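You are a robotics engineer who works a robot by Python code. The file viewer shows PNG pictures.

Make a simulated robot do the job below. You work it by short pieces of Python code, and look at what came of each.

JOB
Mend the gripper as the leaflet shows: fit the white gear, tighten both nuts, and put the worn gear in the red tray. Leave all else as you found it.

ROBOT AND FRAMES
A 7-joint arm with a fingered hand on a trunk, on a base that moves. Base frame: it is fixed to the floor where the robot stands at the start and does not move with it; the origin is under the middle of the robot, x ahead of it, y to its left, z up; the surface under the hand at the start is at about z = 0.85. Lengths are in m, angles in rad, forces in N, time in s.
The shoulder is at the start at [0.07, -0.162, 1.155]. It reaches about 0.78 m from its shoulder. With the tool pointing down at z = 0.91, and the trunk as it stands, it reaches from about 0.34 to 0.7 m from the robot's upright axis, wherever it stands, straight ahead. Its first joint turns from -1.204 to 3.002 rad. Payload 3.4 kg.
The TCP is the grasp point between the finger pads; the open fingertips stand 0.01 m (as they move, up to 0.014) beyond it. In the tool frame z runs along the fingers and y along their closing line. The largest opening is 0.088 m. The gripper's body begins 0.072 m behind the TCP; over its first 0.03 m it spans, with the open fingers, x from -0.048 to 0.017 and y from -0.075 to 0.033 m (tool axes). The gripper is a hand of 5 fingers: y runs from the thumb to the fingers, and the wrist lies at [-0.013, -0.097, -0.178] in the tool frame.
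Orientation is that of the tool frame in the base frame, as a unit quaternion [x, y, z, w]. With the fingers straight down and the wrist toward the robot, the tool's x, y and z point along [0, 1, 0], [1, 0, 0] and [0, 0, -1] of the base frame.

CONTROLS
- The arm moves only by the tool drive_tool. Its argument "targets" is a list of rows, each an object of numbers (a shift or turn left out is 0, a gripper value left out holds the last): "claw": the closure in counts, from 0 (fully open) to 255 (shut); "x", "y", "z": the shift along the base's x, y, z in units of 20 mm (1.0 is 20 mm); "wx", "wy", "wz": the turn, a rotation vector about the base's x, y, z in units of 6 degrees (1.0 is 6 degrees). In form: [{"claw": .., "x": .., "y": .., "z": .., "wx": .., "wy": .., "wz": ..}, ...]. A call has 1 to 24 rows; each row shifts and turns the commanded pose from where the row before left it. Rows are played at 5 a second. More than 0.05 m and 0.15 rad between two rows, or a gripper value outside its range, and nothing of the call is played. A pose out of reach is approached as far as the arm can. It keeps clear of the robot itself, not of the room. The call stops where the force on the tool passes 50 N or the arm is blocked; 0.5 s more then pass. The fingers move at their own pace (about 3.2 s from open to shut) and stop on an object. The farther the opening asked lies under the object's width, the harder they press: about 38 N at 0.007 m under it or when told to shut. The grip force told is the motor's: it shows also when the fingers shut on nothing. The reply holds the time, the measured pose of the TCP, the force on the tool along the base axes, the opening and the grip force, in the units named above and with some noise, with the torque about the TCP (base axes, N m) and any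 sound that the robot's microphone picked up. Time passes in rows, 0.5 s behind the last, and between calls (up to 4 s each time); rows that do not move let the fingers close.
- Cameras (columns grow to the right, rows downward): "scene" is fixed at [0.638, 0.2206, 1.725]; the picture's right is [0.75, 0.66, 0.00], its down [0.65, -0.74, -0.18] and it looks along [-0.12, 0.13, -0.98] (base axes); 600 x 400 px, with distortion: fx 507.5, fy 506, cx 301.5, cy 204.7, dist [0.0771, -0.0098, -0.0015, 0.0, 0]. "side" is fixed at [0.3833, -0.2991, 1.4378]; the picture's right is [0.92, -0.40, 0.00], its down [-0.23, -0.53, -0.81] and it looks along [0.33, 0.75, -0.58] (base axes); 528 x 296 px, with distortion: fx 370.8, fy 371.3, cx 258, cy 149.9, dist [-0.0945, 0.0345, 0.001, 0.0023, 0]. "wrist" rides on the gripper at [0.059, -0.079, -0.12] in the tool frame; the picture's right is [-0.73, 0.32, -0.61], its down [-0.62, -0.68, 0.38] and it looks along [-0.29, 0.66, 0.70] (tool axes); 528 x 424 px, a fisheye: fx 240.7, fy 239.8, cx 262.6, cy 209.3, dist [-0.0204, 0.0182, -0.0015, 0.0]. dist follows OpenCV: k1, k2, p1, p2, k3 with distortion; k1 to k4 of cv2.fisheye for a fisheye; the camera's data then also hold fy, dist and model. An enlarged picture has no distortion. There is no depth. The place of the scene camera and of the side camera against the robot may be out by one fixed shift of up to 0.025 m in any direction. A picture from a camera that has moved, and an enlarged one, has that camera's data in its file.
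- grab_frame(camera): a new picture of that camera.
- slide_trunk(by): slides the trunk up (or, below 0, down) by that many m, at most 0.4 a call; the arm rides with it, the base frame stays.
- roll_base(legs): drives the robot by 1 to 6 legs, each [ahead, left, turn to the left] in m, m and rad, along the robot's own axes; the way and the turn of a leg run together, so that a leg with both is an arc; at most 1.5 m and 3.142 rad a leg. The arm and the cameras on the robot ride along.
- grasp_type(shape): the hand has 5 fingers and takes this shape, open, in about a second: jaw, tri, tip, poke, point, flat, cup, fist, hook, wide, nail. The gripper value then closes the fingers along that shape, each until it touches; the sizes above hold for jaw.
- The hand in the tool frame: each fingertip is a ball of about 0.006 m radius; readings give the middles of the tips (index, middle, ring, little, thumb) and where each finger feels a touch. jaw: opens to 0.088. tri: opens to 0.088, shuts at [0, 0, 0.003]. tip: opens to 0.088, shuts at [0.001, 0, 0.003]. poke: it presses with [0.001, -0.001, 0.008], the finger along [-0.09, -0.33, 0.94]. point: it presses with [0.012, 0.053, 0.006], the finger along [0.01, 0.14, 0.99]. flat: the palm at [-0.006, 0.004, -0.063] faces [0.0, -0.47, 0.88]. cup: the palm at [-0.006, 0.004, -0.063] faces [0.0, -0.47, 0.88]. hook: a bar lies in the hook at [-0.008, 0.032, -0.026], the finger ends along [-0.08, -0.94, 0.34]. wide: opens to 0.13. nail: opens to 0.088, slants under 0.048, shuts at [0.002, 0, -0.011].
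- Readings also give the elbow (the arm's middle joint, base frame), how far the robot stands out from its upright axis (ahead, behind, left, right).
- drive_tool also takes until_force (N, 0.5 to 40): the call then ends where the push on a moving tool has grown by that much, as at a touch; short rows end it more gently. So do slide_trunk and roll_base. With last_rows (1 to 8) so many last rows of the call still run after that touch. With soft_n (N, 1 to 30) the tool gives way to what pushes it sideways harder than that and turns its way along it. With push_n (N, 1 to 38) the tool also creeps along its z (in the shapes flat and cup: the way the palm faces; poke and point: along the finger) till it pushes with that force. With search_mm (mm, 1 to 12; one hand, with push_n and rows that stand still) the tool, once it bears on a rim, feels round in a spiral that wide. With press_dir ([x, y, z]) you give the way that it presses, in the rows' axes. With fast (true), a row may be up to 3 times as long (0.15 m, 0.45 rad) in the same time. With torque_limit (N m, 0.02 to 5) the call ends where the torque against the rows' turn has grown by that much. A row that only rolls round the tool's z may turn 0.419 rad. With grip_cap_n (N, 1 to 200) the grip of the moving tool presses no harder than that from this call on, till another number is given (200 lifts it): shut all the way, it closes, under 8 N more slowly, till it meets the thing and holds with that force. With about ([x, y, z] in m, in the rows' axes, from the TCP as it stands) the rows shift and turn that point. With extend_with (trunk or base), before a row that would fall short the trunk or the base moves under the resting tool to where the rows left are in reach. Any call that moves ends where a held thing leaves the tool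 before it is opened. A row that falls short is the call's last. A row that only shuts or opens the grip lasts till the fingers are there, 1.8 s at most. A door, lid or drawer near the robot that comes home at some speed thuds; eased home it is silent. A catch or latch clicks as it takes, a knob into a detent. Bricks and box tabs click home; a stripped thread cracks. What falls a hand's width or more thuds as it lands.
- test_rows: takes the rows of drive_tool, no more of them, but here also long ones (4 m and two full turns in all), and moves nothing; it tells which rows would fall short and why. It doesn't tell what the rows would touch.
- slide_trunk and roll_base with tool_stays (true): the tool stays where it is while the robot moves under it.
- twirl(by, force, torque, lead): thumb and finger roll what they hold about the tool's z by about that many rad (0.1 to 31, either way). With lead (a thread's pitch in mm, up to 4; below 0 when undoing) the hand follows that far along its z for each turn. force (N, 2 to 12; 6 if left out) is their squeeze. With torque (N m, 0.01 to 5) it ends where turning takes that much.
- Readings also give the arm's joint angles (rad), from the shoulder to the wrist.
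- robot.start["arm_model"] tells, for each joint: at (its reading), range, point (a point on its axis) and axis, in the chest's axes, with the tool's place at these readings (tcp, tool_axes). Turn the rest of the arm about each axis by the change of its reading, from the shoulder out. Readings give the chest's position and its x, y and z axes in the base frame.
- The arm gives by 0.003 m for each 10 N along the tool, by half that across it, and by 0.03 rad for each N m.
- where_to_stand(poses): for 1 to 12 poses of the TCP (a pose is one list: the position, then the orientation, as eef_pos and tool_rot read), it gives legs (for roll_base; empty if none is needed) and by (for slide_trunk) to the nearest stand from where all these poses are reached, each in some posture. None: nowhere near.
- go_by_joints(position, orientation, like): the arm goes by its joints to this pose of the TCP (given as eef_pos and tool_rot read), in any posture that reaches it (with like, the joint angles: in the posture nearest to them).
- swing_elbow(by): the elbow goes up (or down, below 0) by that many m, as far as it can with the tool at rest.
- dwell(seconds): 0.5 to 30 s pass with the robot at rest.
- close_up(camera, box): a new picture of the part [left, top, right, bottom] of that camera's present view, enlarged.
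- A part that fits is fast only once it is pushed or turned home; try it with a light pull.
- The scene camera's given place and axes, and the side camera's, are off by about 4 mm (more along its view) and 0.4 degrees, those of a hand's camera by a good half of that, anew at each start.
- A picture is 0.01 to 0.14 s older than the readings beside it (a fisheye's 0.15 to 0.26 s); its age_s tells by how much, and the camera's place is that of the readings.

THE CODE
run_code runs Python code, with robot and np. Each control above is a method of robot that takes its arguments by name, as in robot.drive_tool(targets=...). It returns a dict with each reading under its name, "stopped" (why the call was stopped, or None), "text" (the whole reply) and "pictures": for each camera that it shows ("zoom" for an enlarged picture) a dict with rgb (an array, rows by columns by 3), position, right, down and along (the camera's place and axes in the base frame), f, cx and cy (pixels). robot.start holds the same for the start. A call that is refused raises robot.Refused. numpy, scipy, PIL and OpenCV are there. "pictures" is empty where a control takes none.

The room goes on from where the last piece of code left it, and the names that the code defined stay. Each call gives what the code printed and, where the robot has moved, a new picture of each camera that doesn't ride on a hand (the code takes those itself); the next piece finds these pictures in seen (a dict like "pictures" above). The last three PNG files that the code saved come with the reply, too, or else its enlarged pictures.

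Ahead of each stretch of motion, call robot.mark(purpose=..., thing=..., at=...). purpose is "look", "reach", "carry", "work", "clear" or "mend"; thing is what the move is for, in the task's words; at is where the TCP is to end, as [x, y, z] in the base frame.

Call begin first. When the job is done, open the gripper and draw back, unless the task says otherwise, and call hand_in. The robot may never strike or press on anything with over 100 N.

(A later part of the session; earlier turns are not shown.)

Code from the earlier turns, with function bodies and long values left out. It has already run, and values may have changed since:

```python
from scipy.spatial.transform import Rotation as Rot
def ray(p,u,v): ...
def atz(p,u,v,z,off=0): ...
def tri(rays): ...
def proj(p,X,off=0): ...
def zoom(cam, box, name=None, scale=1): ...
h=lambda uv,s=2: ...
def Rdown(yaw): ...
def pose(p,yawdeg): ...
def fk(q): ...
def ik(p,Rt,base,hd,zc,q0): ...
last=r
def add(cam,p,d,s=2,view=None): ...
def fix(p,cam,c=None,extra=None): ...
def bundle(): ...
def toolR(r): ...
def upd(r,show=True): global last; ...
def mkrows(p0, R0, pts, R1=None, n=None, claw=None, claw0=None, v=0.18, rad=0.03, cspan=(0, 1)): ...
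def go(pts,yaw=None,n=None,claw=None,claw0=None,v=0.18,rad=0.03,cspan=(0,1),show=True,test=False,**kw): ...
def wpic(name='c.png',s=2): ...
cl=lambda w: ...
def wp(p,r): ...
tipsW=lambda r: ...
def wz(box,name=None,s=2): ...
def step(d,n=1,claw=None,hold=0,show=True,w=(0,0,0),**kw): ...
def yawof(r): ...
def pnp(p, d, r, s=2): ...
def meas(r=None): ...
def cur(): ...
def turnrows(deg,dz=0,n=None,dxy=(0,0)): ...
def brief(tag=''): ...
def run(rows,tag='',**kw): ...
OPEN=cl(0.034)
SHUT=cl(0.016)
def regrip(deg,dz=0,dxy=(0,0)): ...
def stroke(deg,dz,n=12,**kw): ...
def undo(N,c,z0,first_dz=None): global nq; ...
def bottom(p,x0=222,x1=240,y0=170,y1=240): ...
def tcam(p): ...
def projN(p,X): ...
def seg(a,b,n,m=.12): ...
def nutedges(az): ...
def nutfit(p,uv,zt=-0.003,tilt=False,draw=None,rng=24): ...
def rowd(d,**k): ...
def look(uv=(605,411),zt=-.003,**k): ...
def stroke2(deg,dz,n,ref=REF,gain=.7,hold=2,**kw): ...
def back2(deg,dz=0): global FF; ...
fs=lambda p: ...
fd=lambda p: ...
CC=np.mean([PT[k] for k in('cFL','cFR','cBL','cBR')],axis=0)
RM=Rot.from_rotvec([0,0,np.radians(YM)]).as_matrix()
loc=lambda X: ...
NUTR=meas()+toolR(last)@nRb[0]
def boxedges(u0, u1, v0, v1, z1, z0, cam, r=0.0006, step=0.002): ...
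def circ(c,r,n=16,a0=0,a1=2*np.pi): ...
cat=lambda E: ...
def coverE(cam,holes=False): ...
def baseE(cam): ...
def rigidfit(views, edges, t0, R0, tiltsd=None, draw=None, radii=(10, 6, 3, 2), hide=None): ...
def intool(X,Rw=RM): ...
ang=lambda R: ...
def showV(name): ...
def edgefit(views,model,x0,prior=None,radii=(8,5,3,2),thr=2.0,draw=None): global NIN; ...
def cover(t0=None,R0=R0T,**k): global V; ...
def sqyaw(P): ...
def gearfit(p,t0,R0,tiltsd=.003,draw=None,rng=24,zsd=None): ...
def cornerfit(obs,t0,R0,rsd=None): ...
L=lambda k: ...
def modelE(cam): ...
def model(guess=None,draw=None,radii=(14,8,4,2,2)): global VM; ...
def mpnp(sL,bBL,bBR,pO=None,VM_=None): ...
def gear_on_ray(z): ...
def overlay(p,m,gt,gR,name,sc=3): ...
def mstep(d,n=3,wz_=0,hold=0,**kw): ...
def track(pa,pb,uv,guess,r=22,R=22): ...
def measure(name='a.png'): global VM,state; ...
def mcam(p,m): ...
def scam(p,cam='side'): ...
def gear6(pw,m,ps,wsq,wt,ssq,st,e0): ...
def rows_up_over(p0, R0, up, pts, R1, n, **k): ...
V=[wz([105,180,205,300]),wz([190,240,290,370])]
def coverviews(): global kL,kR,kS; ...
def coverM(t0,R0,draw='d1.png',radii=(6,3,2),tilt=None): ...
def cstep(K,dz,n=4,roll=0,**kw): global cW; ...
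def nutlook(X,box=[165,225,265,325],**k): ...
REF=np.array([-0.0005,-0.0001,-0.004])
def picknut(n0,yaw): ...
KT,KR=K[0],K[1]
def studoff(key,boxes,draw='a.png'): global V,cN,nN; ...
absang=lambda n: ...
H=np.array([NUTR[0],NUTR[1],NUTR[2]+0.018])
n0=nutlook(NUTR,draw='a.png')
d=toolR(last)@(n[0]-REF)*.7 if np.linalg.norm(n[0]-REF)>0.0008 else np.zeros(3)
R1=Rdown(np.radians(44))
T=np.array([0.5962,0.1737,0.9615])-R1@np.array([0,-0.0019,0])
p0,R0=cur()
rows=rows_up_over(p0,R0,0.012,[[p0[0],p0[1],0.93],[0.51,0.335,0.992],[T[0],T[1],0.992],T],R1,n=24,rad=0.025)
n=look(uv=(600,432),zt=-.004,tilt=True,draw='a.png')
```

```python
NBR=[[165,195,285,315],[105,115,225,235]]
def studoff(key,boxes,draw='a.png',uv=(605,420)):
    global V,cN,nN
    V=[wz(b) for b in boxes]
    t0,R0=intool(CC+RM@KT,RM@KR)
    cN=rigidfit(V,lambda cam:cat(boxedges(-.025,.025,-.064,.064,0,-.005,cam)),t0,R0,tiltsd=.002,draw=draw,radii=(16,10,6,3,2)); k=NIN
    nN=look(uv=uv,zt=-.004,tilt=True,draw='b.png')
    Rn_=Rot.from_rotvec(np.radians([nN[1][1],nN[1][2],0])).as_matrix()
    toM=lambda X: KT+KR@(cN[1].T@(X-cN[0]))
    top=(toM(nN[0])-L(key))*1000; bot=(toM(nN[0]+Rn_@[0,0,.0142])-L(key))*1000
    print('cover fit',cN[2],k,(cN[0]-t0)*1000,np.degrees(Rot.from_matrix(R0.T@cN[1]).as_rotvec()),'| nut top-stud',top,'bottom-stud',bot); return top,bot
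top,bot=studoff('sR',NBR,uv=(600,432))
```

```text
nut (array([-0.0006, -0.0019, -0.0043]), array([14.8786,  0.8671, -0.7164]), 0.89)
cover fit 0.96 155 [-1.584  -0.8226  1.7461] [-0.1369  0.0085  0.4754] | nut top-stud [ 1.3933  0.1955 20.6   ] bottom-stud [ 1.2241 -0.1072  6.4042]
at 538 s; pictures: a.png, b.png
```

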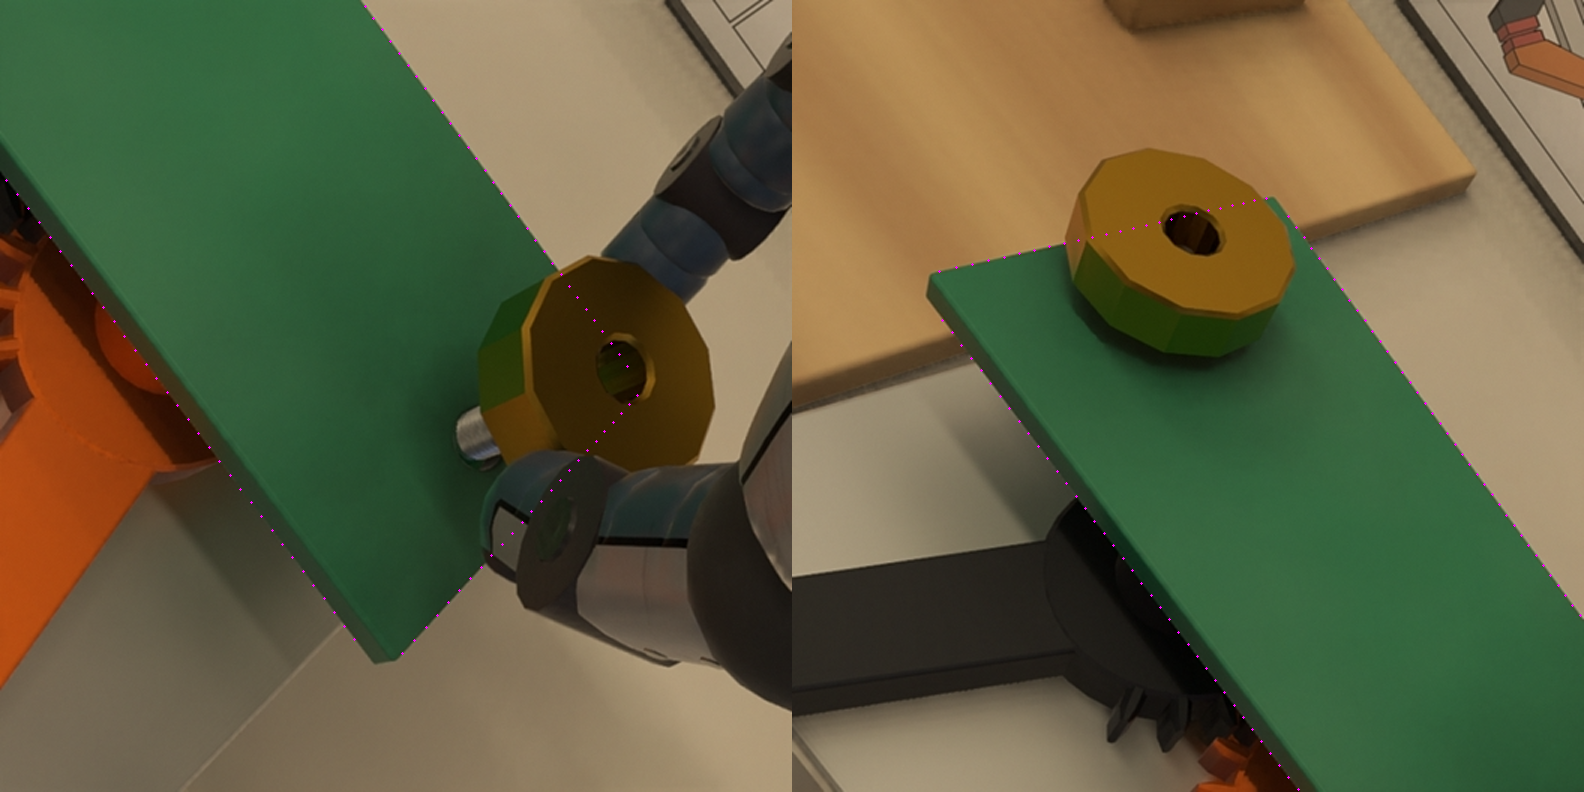

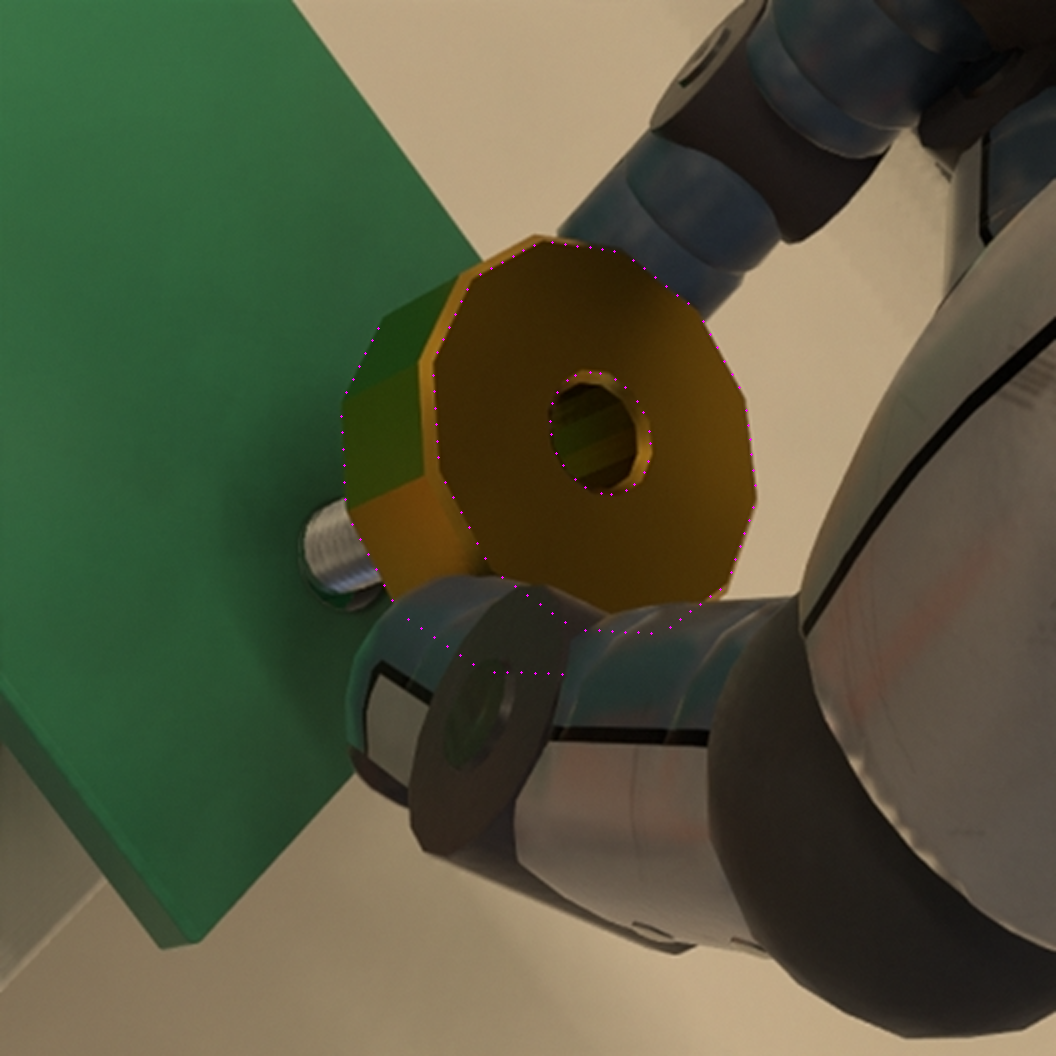

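```python
mstep([-1.1,0.0,-4.8],n=4,hold=0)
top,bot=studoff('sR',NBR,uv=(600,432))
if np.linalg.norm(bot[:2])<1.0:
    mstep([-bot[0]*.8,-bot[1]*.8,-(bot[2]+4.9)],n=7,hold=2,until_force=3)
    top,bot=studoff('sR',NBR,uv=(600,432))
```

```text
t 539.4 [0.5968 0.1731 0.9572] yaw 43.9 F [0.1, -0.4, -0.2] T [0.01, -0.03, 0.02] op 0.0213 10.3 [[0.0, 0.0104, 0.0029], [-0.0003, -0.0143, 0.0024]] None {}
     nut (array([-0.0005, -0.002 , -0.0045]), array([14.8404,  0.9073, -0.6178]), 0.9)
cover fit 0.93 147 [-0.7849 -0.7366  1.1044] [0.0094 0.099  0.0041] | nut top-stud [-0.2607 -0.3889 15.938 ] bottom-stud [-0.4228 -0.7094  1.7426]
 t 541.3 [0.5988 0.1751 0.9508] yaw 43.9 F [-0.55, 0.82, 1.91] T [-0.02, 0.0, 0.04] op 0.0217 10.1 [[-0.0002, 0.0098, 0.0031], [-0.0006, -0.0156, 0.0015]] None {}
     nut (array([-0.0006, -0.0025, -0.0051]), array([19.5939,  0.1574,  0.2591]), 0.91)
cover fit 0.9 137 [-0.9724  1.1102  0.7382] [-0.0187  0.1302 -0.0553] | nut top-stud [ 0.1974 -0.0927  9.7751] bottom-stud [ 0.1679 -0.1208 -4.4248]
at 541 s; pictures: scene, side, a.png, b.png
```

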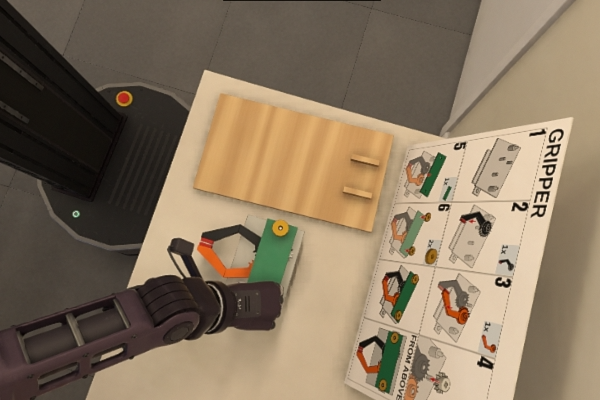

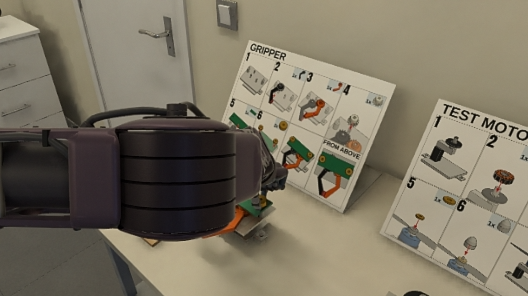

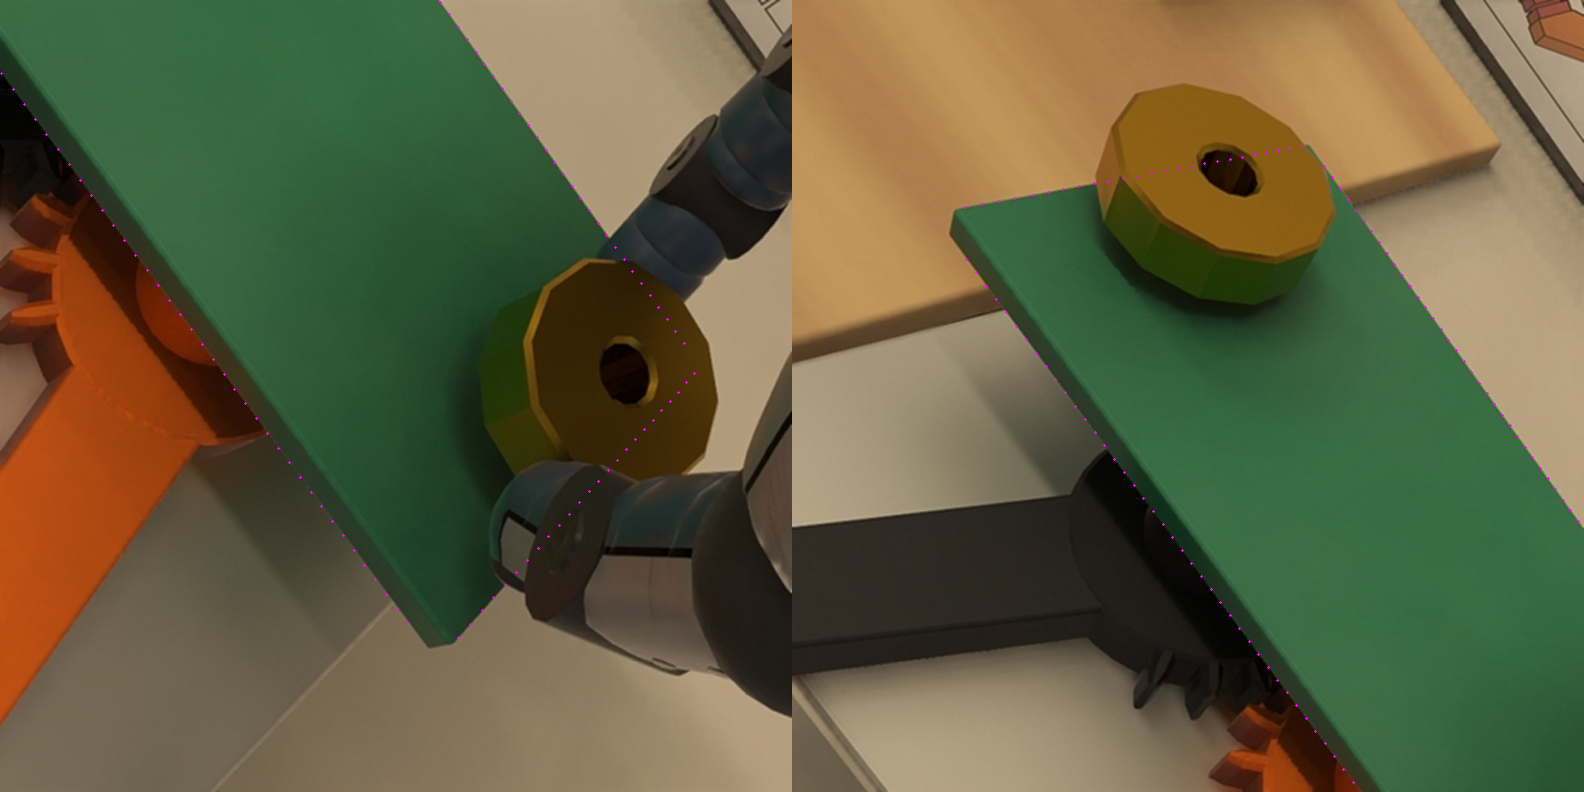

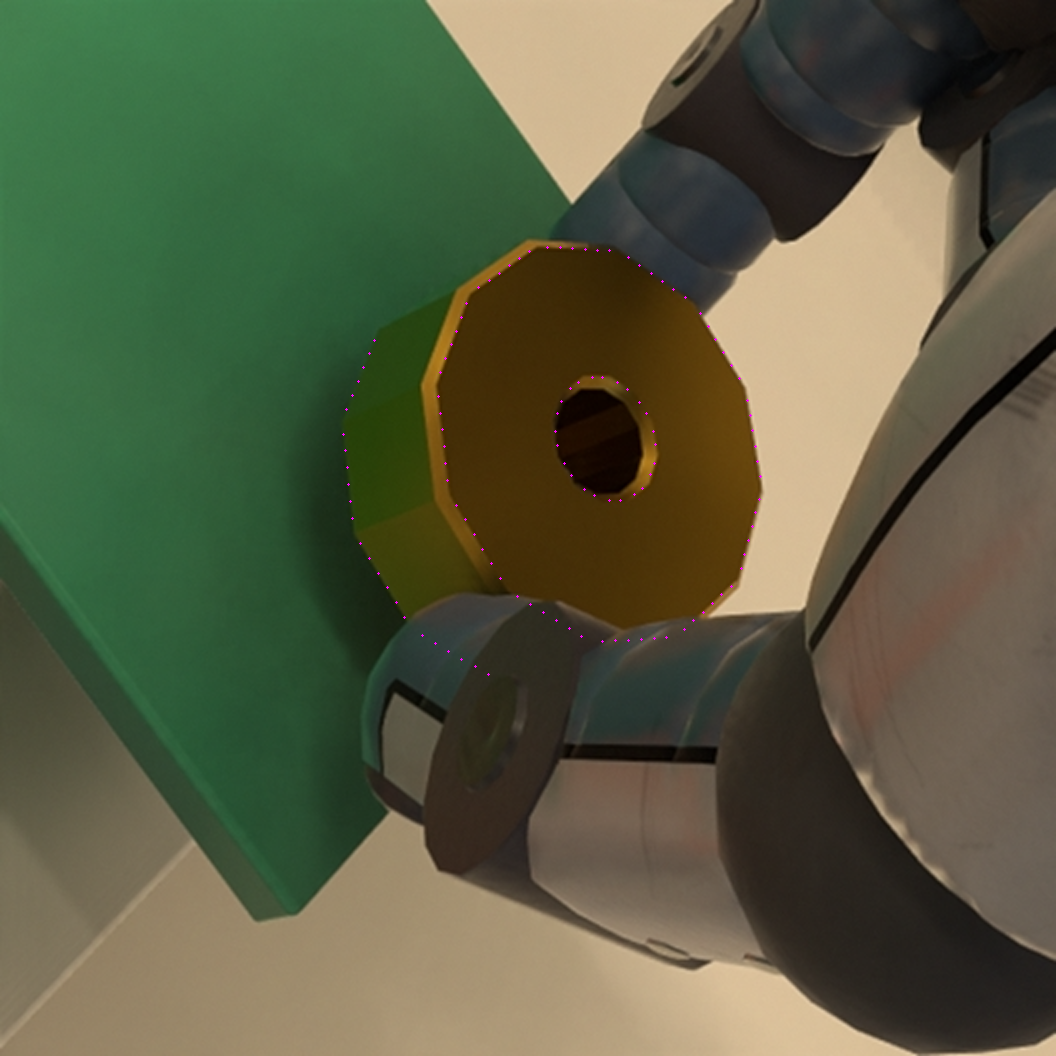

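```python
robot.mark(purpose='work',thing='right nut',at=[0.596,0.174,0.948])
FF=np.array([-0.0013,-0.0002])
off=np.array([0,-0.0022,0])
run(turnrows(-116,-0.0004,n=15,dxy=FF)+[dict(x=0.)]*2,'turn',torque_limit=0.15,about=[float(v) for v in toolR(last)@off])
assert not last['stopped']
n=look(uv=(605,436),zt=-.005,tilt=True)
o=toolR(last)@off
run([dict(claw=OPEN)]+turnrows(116,0.001,n=14,dxy=-FF+o[:2]),'  back')
top,bot=studoff('sR',NBR); n=nN; NS=1
def sdeg(n): return 120-float(np.clip(n[1][0]-14.5,0,10))
R2=np.array([-0.0005,-0.0001,-0.0039])
for i in range(2):
    assert n[2]>.75
    a=sdeg(n); stroke2(-a,-0.00033,n,ref=R2,gain=.6,torque_limit=0.15); NS+=1
    if last['stopped']: break
    back2(a,0)
    top,bot=studoff('sR',NBR); n=nN
print(NS,FF)
```

```text
turn t 544.8 [0.5947 0.1732 0.951 ] yaw -72.4 F [1.75, 0.62, 2.23] T [-0.01, -0.03, -0.02] op 0.02 10.3 [[-0.0004, 0.0116, 0.003], [0.0008, -0.0152, 0.0029]] None {}
     nut (array([ 0.0006, -0.0021, -0.005 ]), array([16.2035, -0.2141,  0.4389]), 0.91)
  back t 548.8 [0.5957 0.1727 0.9518] yaw 43.9 F [0.1, -0.5, -0.4] T [-0.01, 0.0, 0.0] op 0.0346 0.0 [] None {}
     nut (array([-0.0009,  0.0005, -0.004 ]), array([20.9922,  0.0408,  0.1669]), 0.98)
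cover fit 0.91 140 [ 0.2644 -0.3775  1.4254] [-0.0298 -0.5557  1.589 ] | nut top-stud [-0.0948 -0.9625 10.3228] bottom-stud [-0.2752 -0.9353 -3.876 ]
turn t 554.4 [0.5949 0.1749 0.9512] yaw -69.6 F [-0.13, 1.17, -0.17] T [-0.03, 0.01, -0.01] op 0.0219 10.1 [[-0.0001, 0.014, 0.0028], [0.0014, -0.013, 0.0023]] None {}
  back t 559.2 [0.5966 0.1746 0.9511] yaw 43.9 F [0.6, -0.1, -0.5] T [0.02, -0.02, 0.0] op 0.0344 0.0 [] None {}
     nut (array([-0.0015, -0.0008, -0.0042]), array([25.8231,  0.1571,  0.1978]), 0.95)
cover fit 0.9 139 [0.5767 2.7924 2.8376] [-0.0544 -1.617  -0.2156] | nut top-stud [-0.4507 -2.0117 11.253 ] bottom-stud [-0.8644 -1.9657 -2.9409]
turn t 564.4 [0.5947 0.174  0.9523] yaw -66.2 F [-1.36, 0.04, 0.07] T [0.0, 0.01, 0.0] op 0.021 4.9 [[0.0014, 0.0126, 0.0026], [0.0018, -0.0132, 0.0038]] None {}
  back t 568.5 [0.597  0.1727 0.9519] yaw 44.1 F [0.4, 0.1, -0.3] T [-0.02, -0.01, -0.01] op 0.0326 0.0 [] None {}
     nut (array([-0.0002,  0.0002, -0.0031]), array([ 6.6528,  0.4859, -0.0077]), 0.97)
cover fit 0.91 139 [-1.009   0.5461  0.7399] [0.0195 0.0066 0.3495] | nut top-stud [ 0.1223 -0.1229  8.937 ] bottom-stud [ 0.0911 -0.1732 -5.2628]
3 [-0.0015 -0.    ]
at 568 s; pictures: scene, side, a.png, b.png
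```

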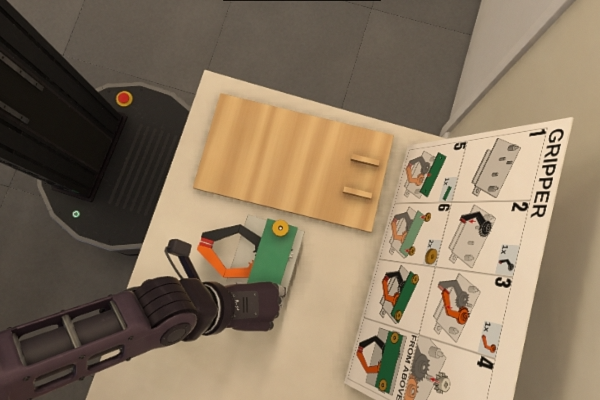

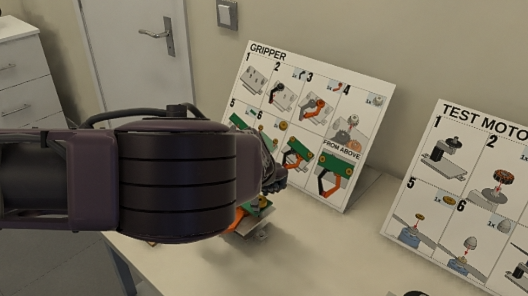

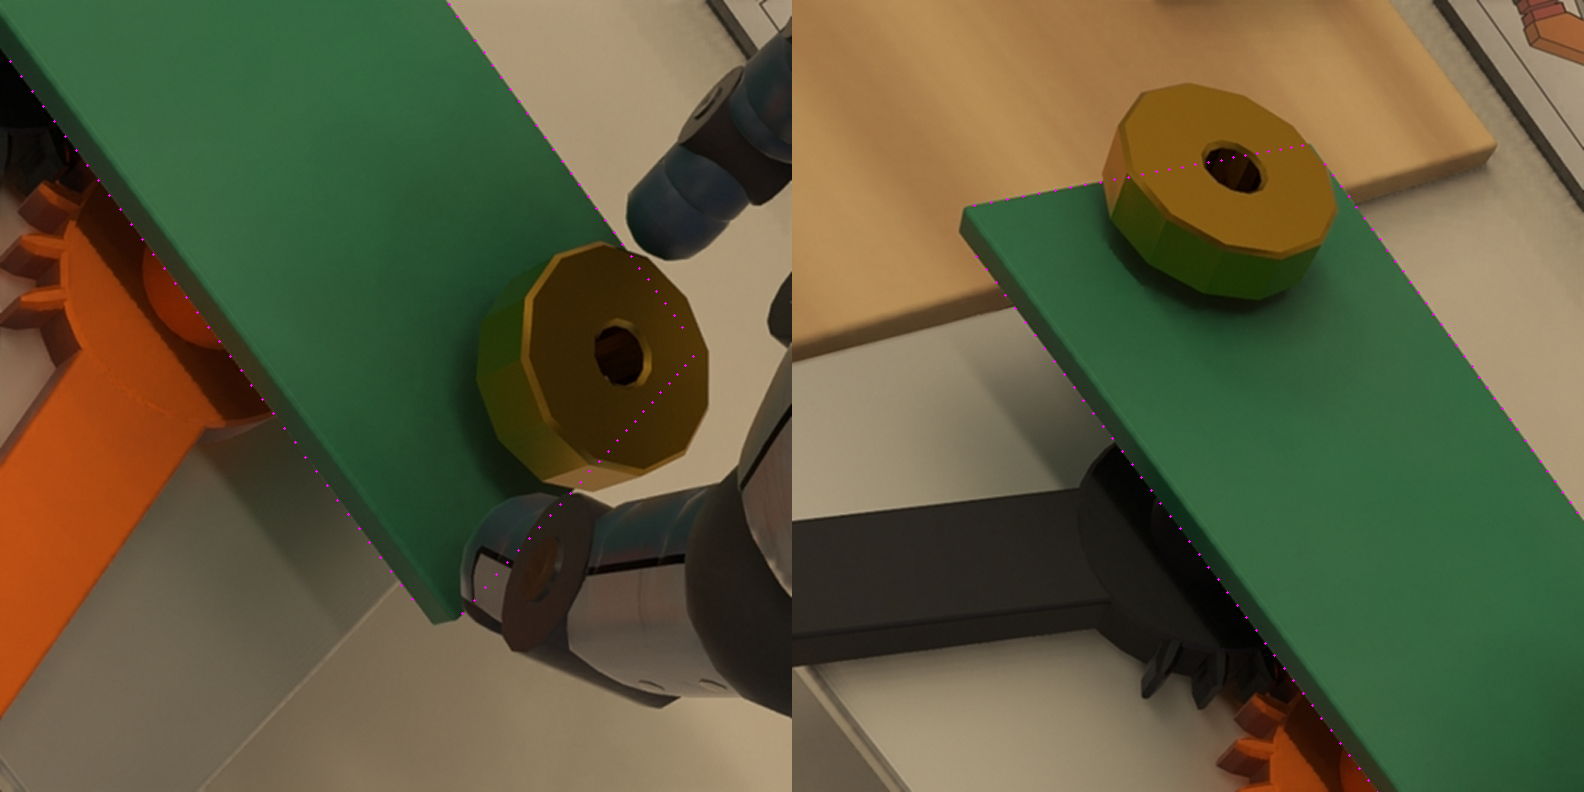

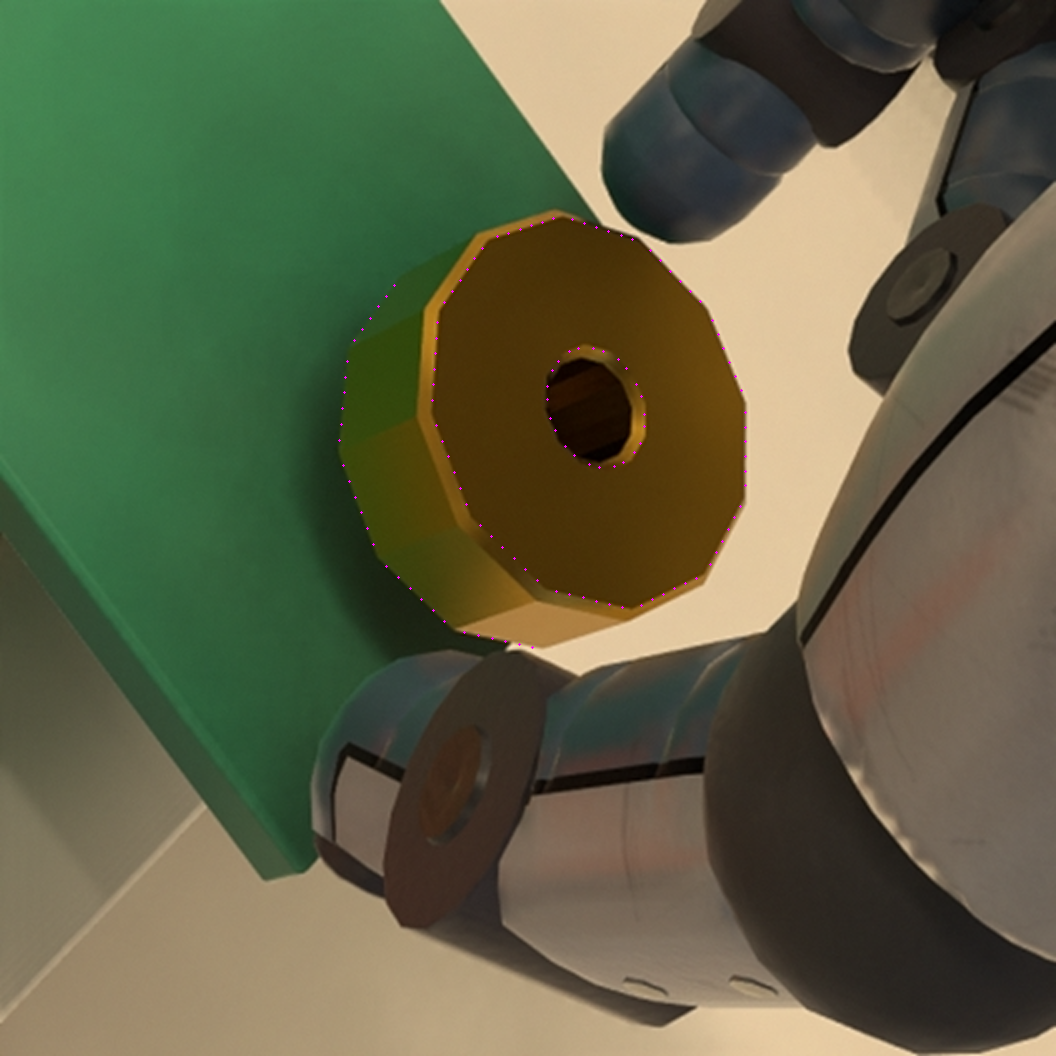

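```python
def sdeg(n): return 120+float(np.clip(n[1][0]-15,-10,2))
TOT=340
for i in range(8):
    assert n[2]>.75
    a=sdeg(n); stroke2(-a,-0.00033,n,ref=REF,gain=.6,torque_limit=0.15); NS+=1; TOT+=a
    if last['stopped'] or last['torque'][2]>0.09: break
    back2(a,0)
    top,bot=studoff('sR',NBR); n=nN
print(NS,TOT,FF)
```

```text
turn t 573.8 [0.5946 0.1752 0.9513] yaw -67.5 F [0.88, -0.73, 0.07] T [-0.01, -0.02, 0.01] op 0.0219 10.7 [[0.0001, 0.0128, 0.003], [0.0002, -0.0119, 0.0025]] None {}
  back t 578.4 [0.5961 0.1736 0.9503] yaw 43.8 F [-0.1, -0.3, 1.4] T [0.02, 0.0, 0.04] op 0.0351 0.1 [] None {}
     nut (array([-0.0004, -0.0005, -0.0031]), array([18.9334,  0.01  , -0.1388]), 0.96)
cover fit 0.9 139 [0.227  0.4655 2.1059] [-0.0187 -0.1237 -0.2455] | nut top-stud [ 0.1795 -0.4694  8.6872] bottom-stud [ 0.1195 -0.456  -5.5127]
turn t 583.4 [0.5949 0.1746 0.95  ] yaw -78.1 F [1.95, -0.56, -1.88] T [-0.03, 0.0, 0.02] op 0.0191 10.3 [[0.0005, 0.0119, 0.0037], [0.0008, -0.0139, 0.0024]] None {}
  back t 587.4 [0.5962 0.173  0.9513] yaw 43.8 F [-0.3, 0.0, -0.1] T [0.0, -0.01, 0.0] op 0.0354 0.1 [] None {}
     nut (array([-0.0009, -0.0001, -0.0034]), array([17.727 ,  0.2845,  0.1607]), 0.98)
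cover fit 0.89 139 [0.5192 0.5289 2.2879] [-0.065  -1.5074  1.3494] | nut top-stud [-0.4357 -1.6927 10.0636] bottom-stud [-0.8073 -1.6604 -4.1315]
turn t 592.9 [0.5952 0.1743 0.9498] yaw -77.8 F [-0.21, 1.27, -0.18] T [0.01, 0.01, 0.04] op 0.0225 10.3 [[0.0001, 0.0122, 0.0025], [0.0011, -0.0128, 0.0024]] None {}
  back t 597.8 [0.5954 0.1718 0.9494] yaw 43.7 F [1.0, 0.6, -0.3] T [0.01, -0.01, 0.01] op 0.0348 0.0 [] None {}
     nut (array([ 0.0008,  0.0008, -0.0032]), array([14.7786,  0.0945, -0.0018]), 0.98)
cover fit 0.89 141 [0.4921 0.0472 2.374 ] [-0.0146 -0.0942 -0.167 ] | nut top-stud [ 0.0708 -0.3511  8.1104] bottom-stud [ 0.0254 -0.3556 -6.0895]
turn t 602.3 [0.5941 0.1761 0.9494] yaw -76.0 F [1.23, -0.29, -0.1] T [0.01, -0.02, -0.01] op 0.0217 9.8 [[0.0007, 0.0128, 0.0033], [0.0014, -0.0122, 0.0022]] None {}
  back t 607.1 [0.5969 0.1731 0.9505] yaw 43.7 F [0.0, 0.0, -0.1] T [-0.04, 0.04, 0.0] op 0.0346 0.1 [] None {}
     nut (array([-0.0008,  0.0005, -0.0032]), array([17.9318,  0.125 ,  0.1248]), 0.95)
cover fit 0.89 139 [-1.124   2.0322  1.411 ] [-0.1088 -0.253  -0.2115] | nut top-stud [-0.0896 -0.5893  8.1836] bottom-stud [-0.2146 -0.6024 -6.0159]
turn t 612.1 [0.5951 0.1757 0.9489] yaw -78.4 F [0.21, 1.5, -0.56] T [-0.02, 0.0, 0.06] op 0.0207 9.9 [[-0.0001, 0.0134, 0.0026], [-0.0005, -0.0127, 0.0033]] None {}
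  back t 616.2 [0.5974 0.1723 0.9496] yaw 43.8 F [0.1, -0.6, 0.1] T [0.04, -0.01, 0.01] op 0.0342 0.0 [] None {}
     nut (array([-0.0001, -0.0004, -0.0044]), array([17.6352,  0.0906,  0.2405]), 0.98)
cover fit 0.88 138 [-0.869   1.2921  1.1927] [-0.0778 -0.6492 -0.0836] | nut top-stud [-0.2464 -1.0956  8.3154] bottom-stud [-0.4709 -1.0861 -5.8828]
turn t 621.0 [0.5944 0.1755 0.9488] yaw -78.2 F [-0.39, -0.24, 0.02] T [-0.02, 0.02, 0.03] op 0.0228 10.1 [[0.0008, 0.0134, 0.0028], [0.0021, -0.0123, 0.0024]] None {}
  back t 625.0 [0.5963 0.1739 0.9507] yaw 43.9 F [-0.8, -0.1, -0.3] T [0.0, 0.02, -0.02] op 0.0347 0.0 [] None {}
     nut (array([-0.0018, -0.0004, -0.003 ]), array([16.7904,  0.2576, -0.0093]), 0.93)
cover fit 0.89 140 [1.0031 1.6652 2.9541] [ 0.0351 -2.5602  1.5369] | nut top-stud [-0.7695 -2.6801  9.8371] bottom-stud [-1.3585 -2.647  -4.3507]
turn t 629.1 [0.5957 0.1753 0.949 ] yaw -77.8 F [0.98, 0.89, -0.1] T [0.01, -0.01, 0.02] op 0.0199 9.6 [[-0.0004, 0.0117, 0.0029], [-0.0002, -0.0133, 0.0029]] None {}
  back t 633.1 [0.5979 0.1729 0.9498] yaw 43.7 F [1.4, 0.3, 0.1] T [0.01, 0.02, -0.02] op 0.0332 0.1 [] None {}
     nut (array([-0.0004, -0.0005, -0.0034]), array([17.7074,  0.1917,  0.2913]), 0.99)
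cover fit 0.89 138 [-0.6685  0.7738  1.3067] [-0.0918 -0.6157  1.1613] | nut top-stud [-0.2221 -1.0789  7.5913] bottom-stud [-0.4252 -1.0616 -6.6072]
turn t 638.1 [0.5953 0.1746 0.9478] yaw -78.2 F [-1.13, -0.12, 0.02] T [-0.02, 0.02, 0.01] op 0.0182 9.7 [[-0.0001, 0.0118, 0.0037], [0.0007, -0.0128, 0.0016]] None {}
  back t 642.3 [0.5976 0.173  0.9495] yaw 43.8 F [-0.1, 0.3, -0.4] T [0.04, 0.03, -0.02] op 0.0353 0.1 [] None {}
     nut (array([-0.0001, -0.0001, -0.0033]), array([14.9979,  0.4309, -0.0058]), 0.94)
cover fit 0.9 142 [-0.4252  2.0172  1.1833] [-0.0068 -0.5431  0.0507] | nut top-stud [-0.2176 -1.1086  7.1624] bottom-stud [-0.4105 -1.1045 -7.0362]
11 1303.221857522064 [-0.001   0.0002]
at 642 s; pictures: scene, side, a.png, b.png
```

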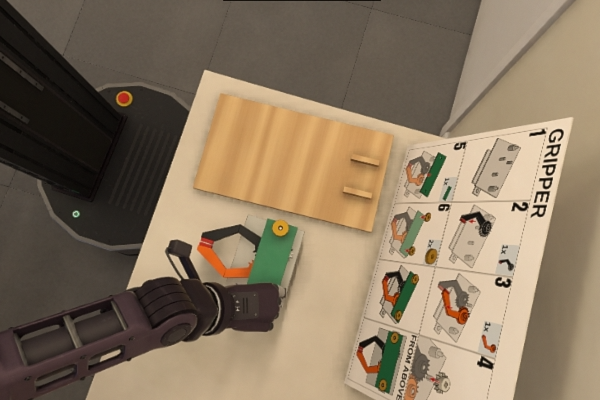

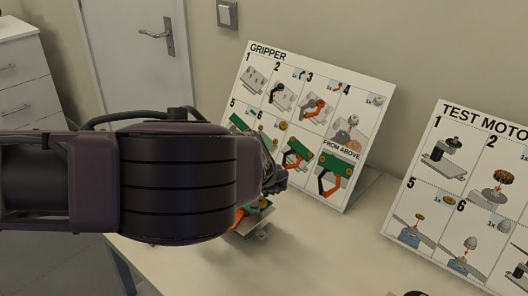

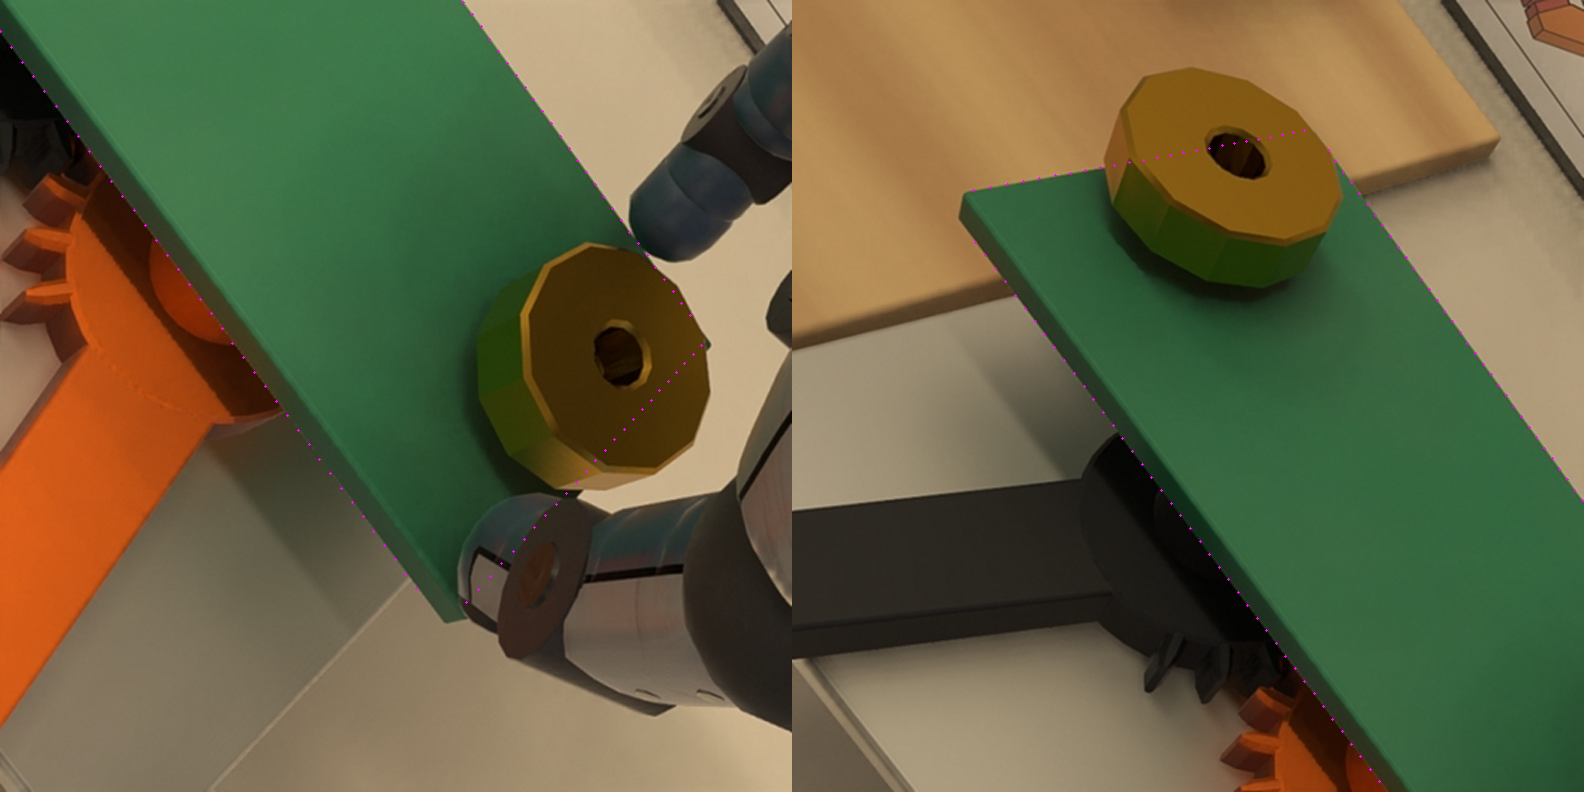

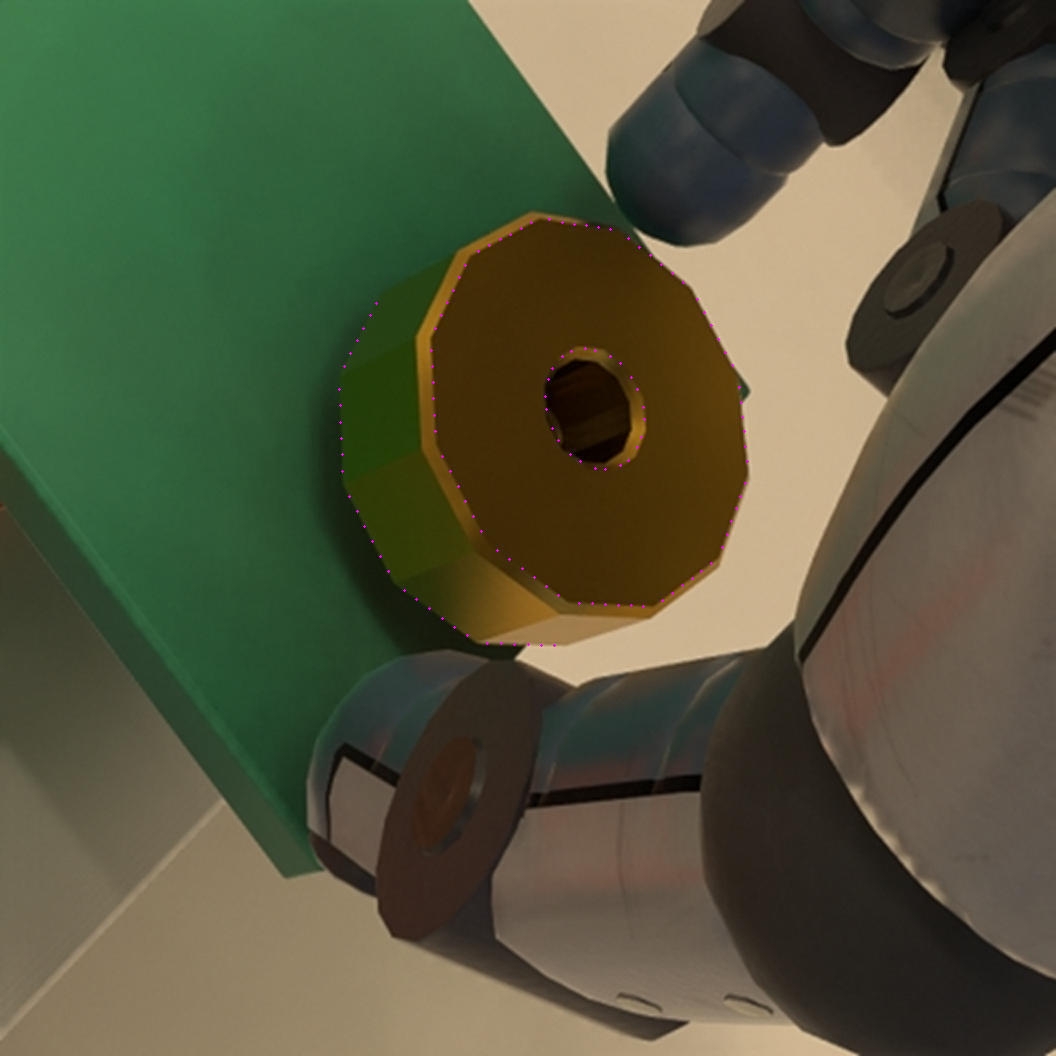

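```python
for i in range(3):
    assert n[2]>.75
    a=sdeg(n); print('abs before',absang(n)); stroke2(-a,-0.0003,n,ref=REF,gain=.6,torque_limit=0.17,grip_cap_n=13); NS+=1; TOT+=a
    n=look(draw='b.png'); print('abs after',absang(n), last['fingertips'][0],last['fingertips'][4])
    if last['stopped'] or last['torque'][2]>0.09: break
    back2(a,0)
    top,bot=studoff('sR',NBR); n=nN
print(NS,TOT,FF); print(last['text'])
```

```text
abs before 28.84129460285984
turn t 647.1 [0.5941 0.1745 0.9482] yaw -76.4 F [-1.18, -0.67, -0.12] T [-0.04, 0.01, 0.04] op 0.0198 13.2 [[0.0015, 0.0123, 0.003], [0.0013, -0.0137, 0.0032]] None {}
     nut (array([ 0.0001, -0.0001, -0.0035]), array([16.2615]), 0.89)
abs after 29.8150941645617 [0.0012, 0.0144, 0.0033] [0.0013, -0.0165, 0.0032]
  back t 651.2 [0.597  0.1726 0.9477] yaw 43.8 F [-0.9, -0.9, 0.0] T [0.02, 0.02, 0.05] op 0.0336 0.1 [] None {}
     nut (array([-0.0001, -0.0003, -0.0048]), array([15.8178, -0.054 ,  0.0959]), 0.98)
cover fit 0.9 144 [-0.3196  1.5041  1.3326] [-0.0362 -0.6995 -0.233 ] | nut top-stud [-0.2596 -1.2145  6.9713] bottom-stud [-0.4684 -1.1765 -7.2271]
abs before 29.661444883701208
turn t 657.2 [0.5882 0.1735 0.9478] yaw -75.9 F [-8.6, -2.6, 0.2] T [-0.04, 0.02, 0.1] op 0.0192 13.2 [[0.0021, 0.0113, 0.003], [0.002, -0.0114, 0.002]] stopped in row 19: the torque grew by the amount asked; the commanded pose is now the measured one {}
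     nut (array([ 0.005 ,  0.0001, -0.0044]), array([15.7681]), 0.91)
abs after 29.90498740436378 [0.0001, 0.0133, 0.0028] [-0.0001, -0.0147, 0.0013]
13 1544.0375685456358 [-0.0012  0.0001]
t: 657.2
eef_pos: [0.5881, 0.1727, 0.9488]
tool_rot: [0.992, 0.123, -0.003, 0.002]
wrist_force: [-8.6, -2.6, 0.2]
torque: [-0.04, 0.02, 0.1]
opening: 0.0192
grasp_force: 13.2
shape: tip
fingertips: [[0.0001, 0.0133, 0.0028], [-0.0067, -0.0021, -0.0485], [-0.021, -0.0035, -0.0542], [-0.0308, -0.0048, -0.0587], [-0.0001, -0.0147, 0.0013]]
touch: [[0.0021, 0.0113, 0.003], -, -, -, [0.002, -0.0114, 0.002]]
joint angles: [1.703, 0.314, -2.426, 1.236, -1.508, 1.408, -0.552]
elbow: [0.434, 0.0914, 1.2818]
joints allow a turn about the tool's z of: [0.175, -2.094]
trunk travel left (down, up): [-0.75, 0.19]
robot x, y, heading: [-0.0009, 0.1692, 0.395]
stands out: [0.637, 0.261, 0.261, 0.316]
chest position: [0.0013, 0.1686, 1.2633]
chest axes: [[0.9219, 0.3875, 0.0008], [-0.3875, 0.9219, 0.001], [-0.0004, -0.0012, 1.0]]
stopped in row 19: the torque grew by the amount asked; the commanded pose is now the measured one
at 657 s; pictures: scene, side, a.png, b.png
```

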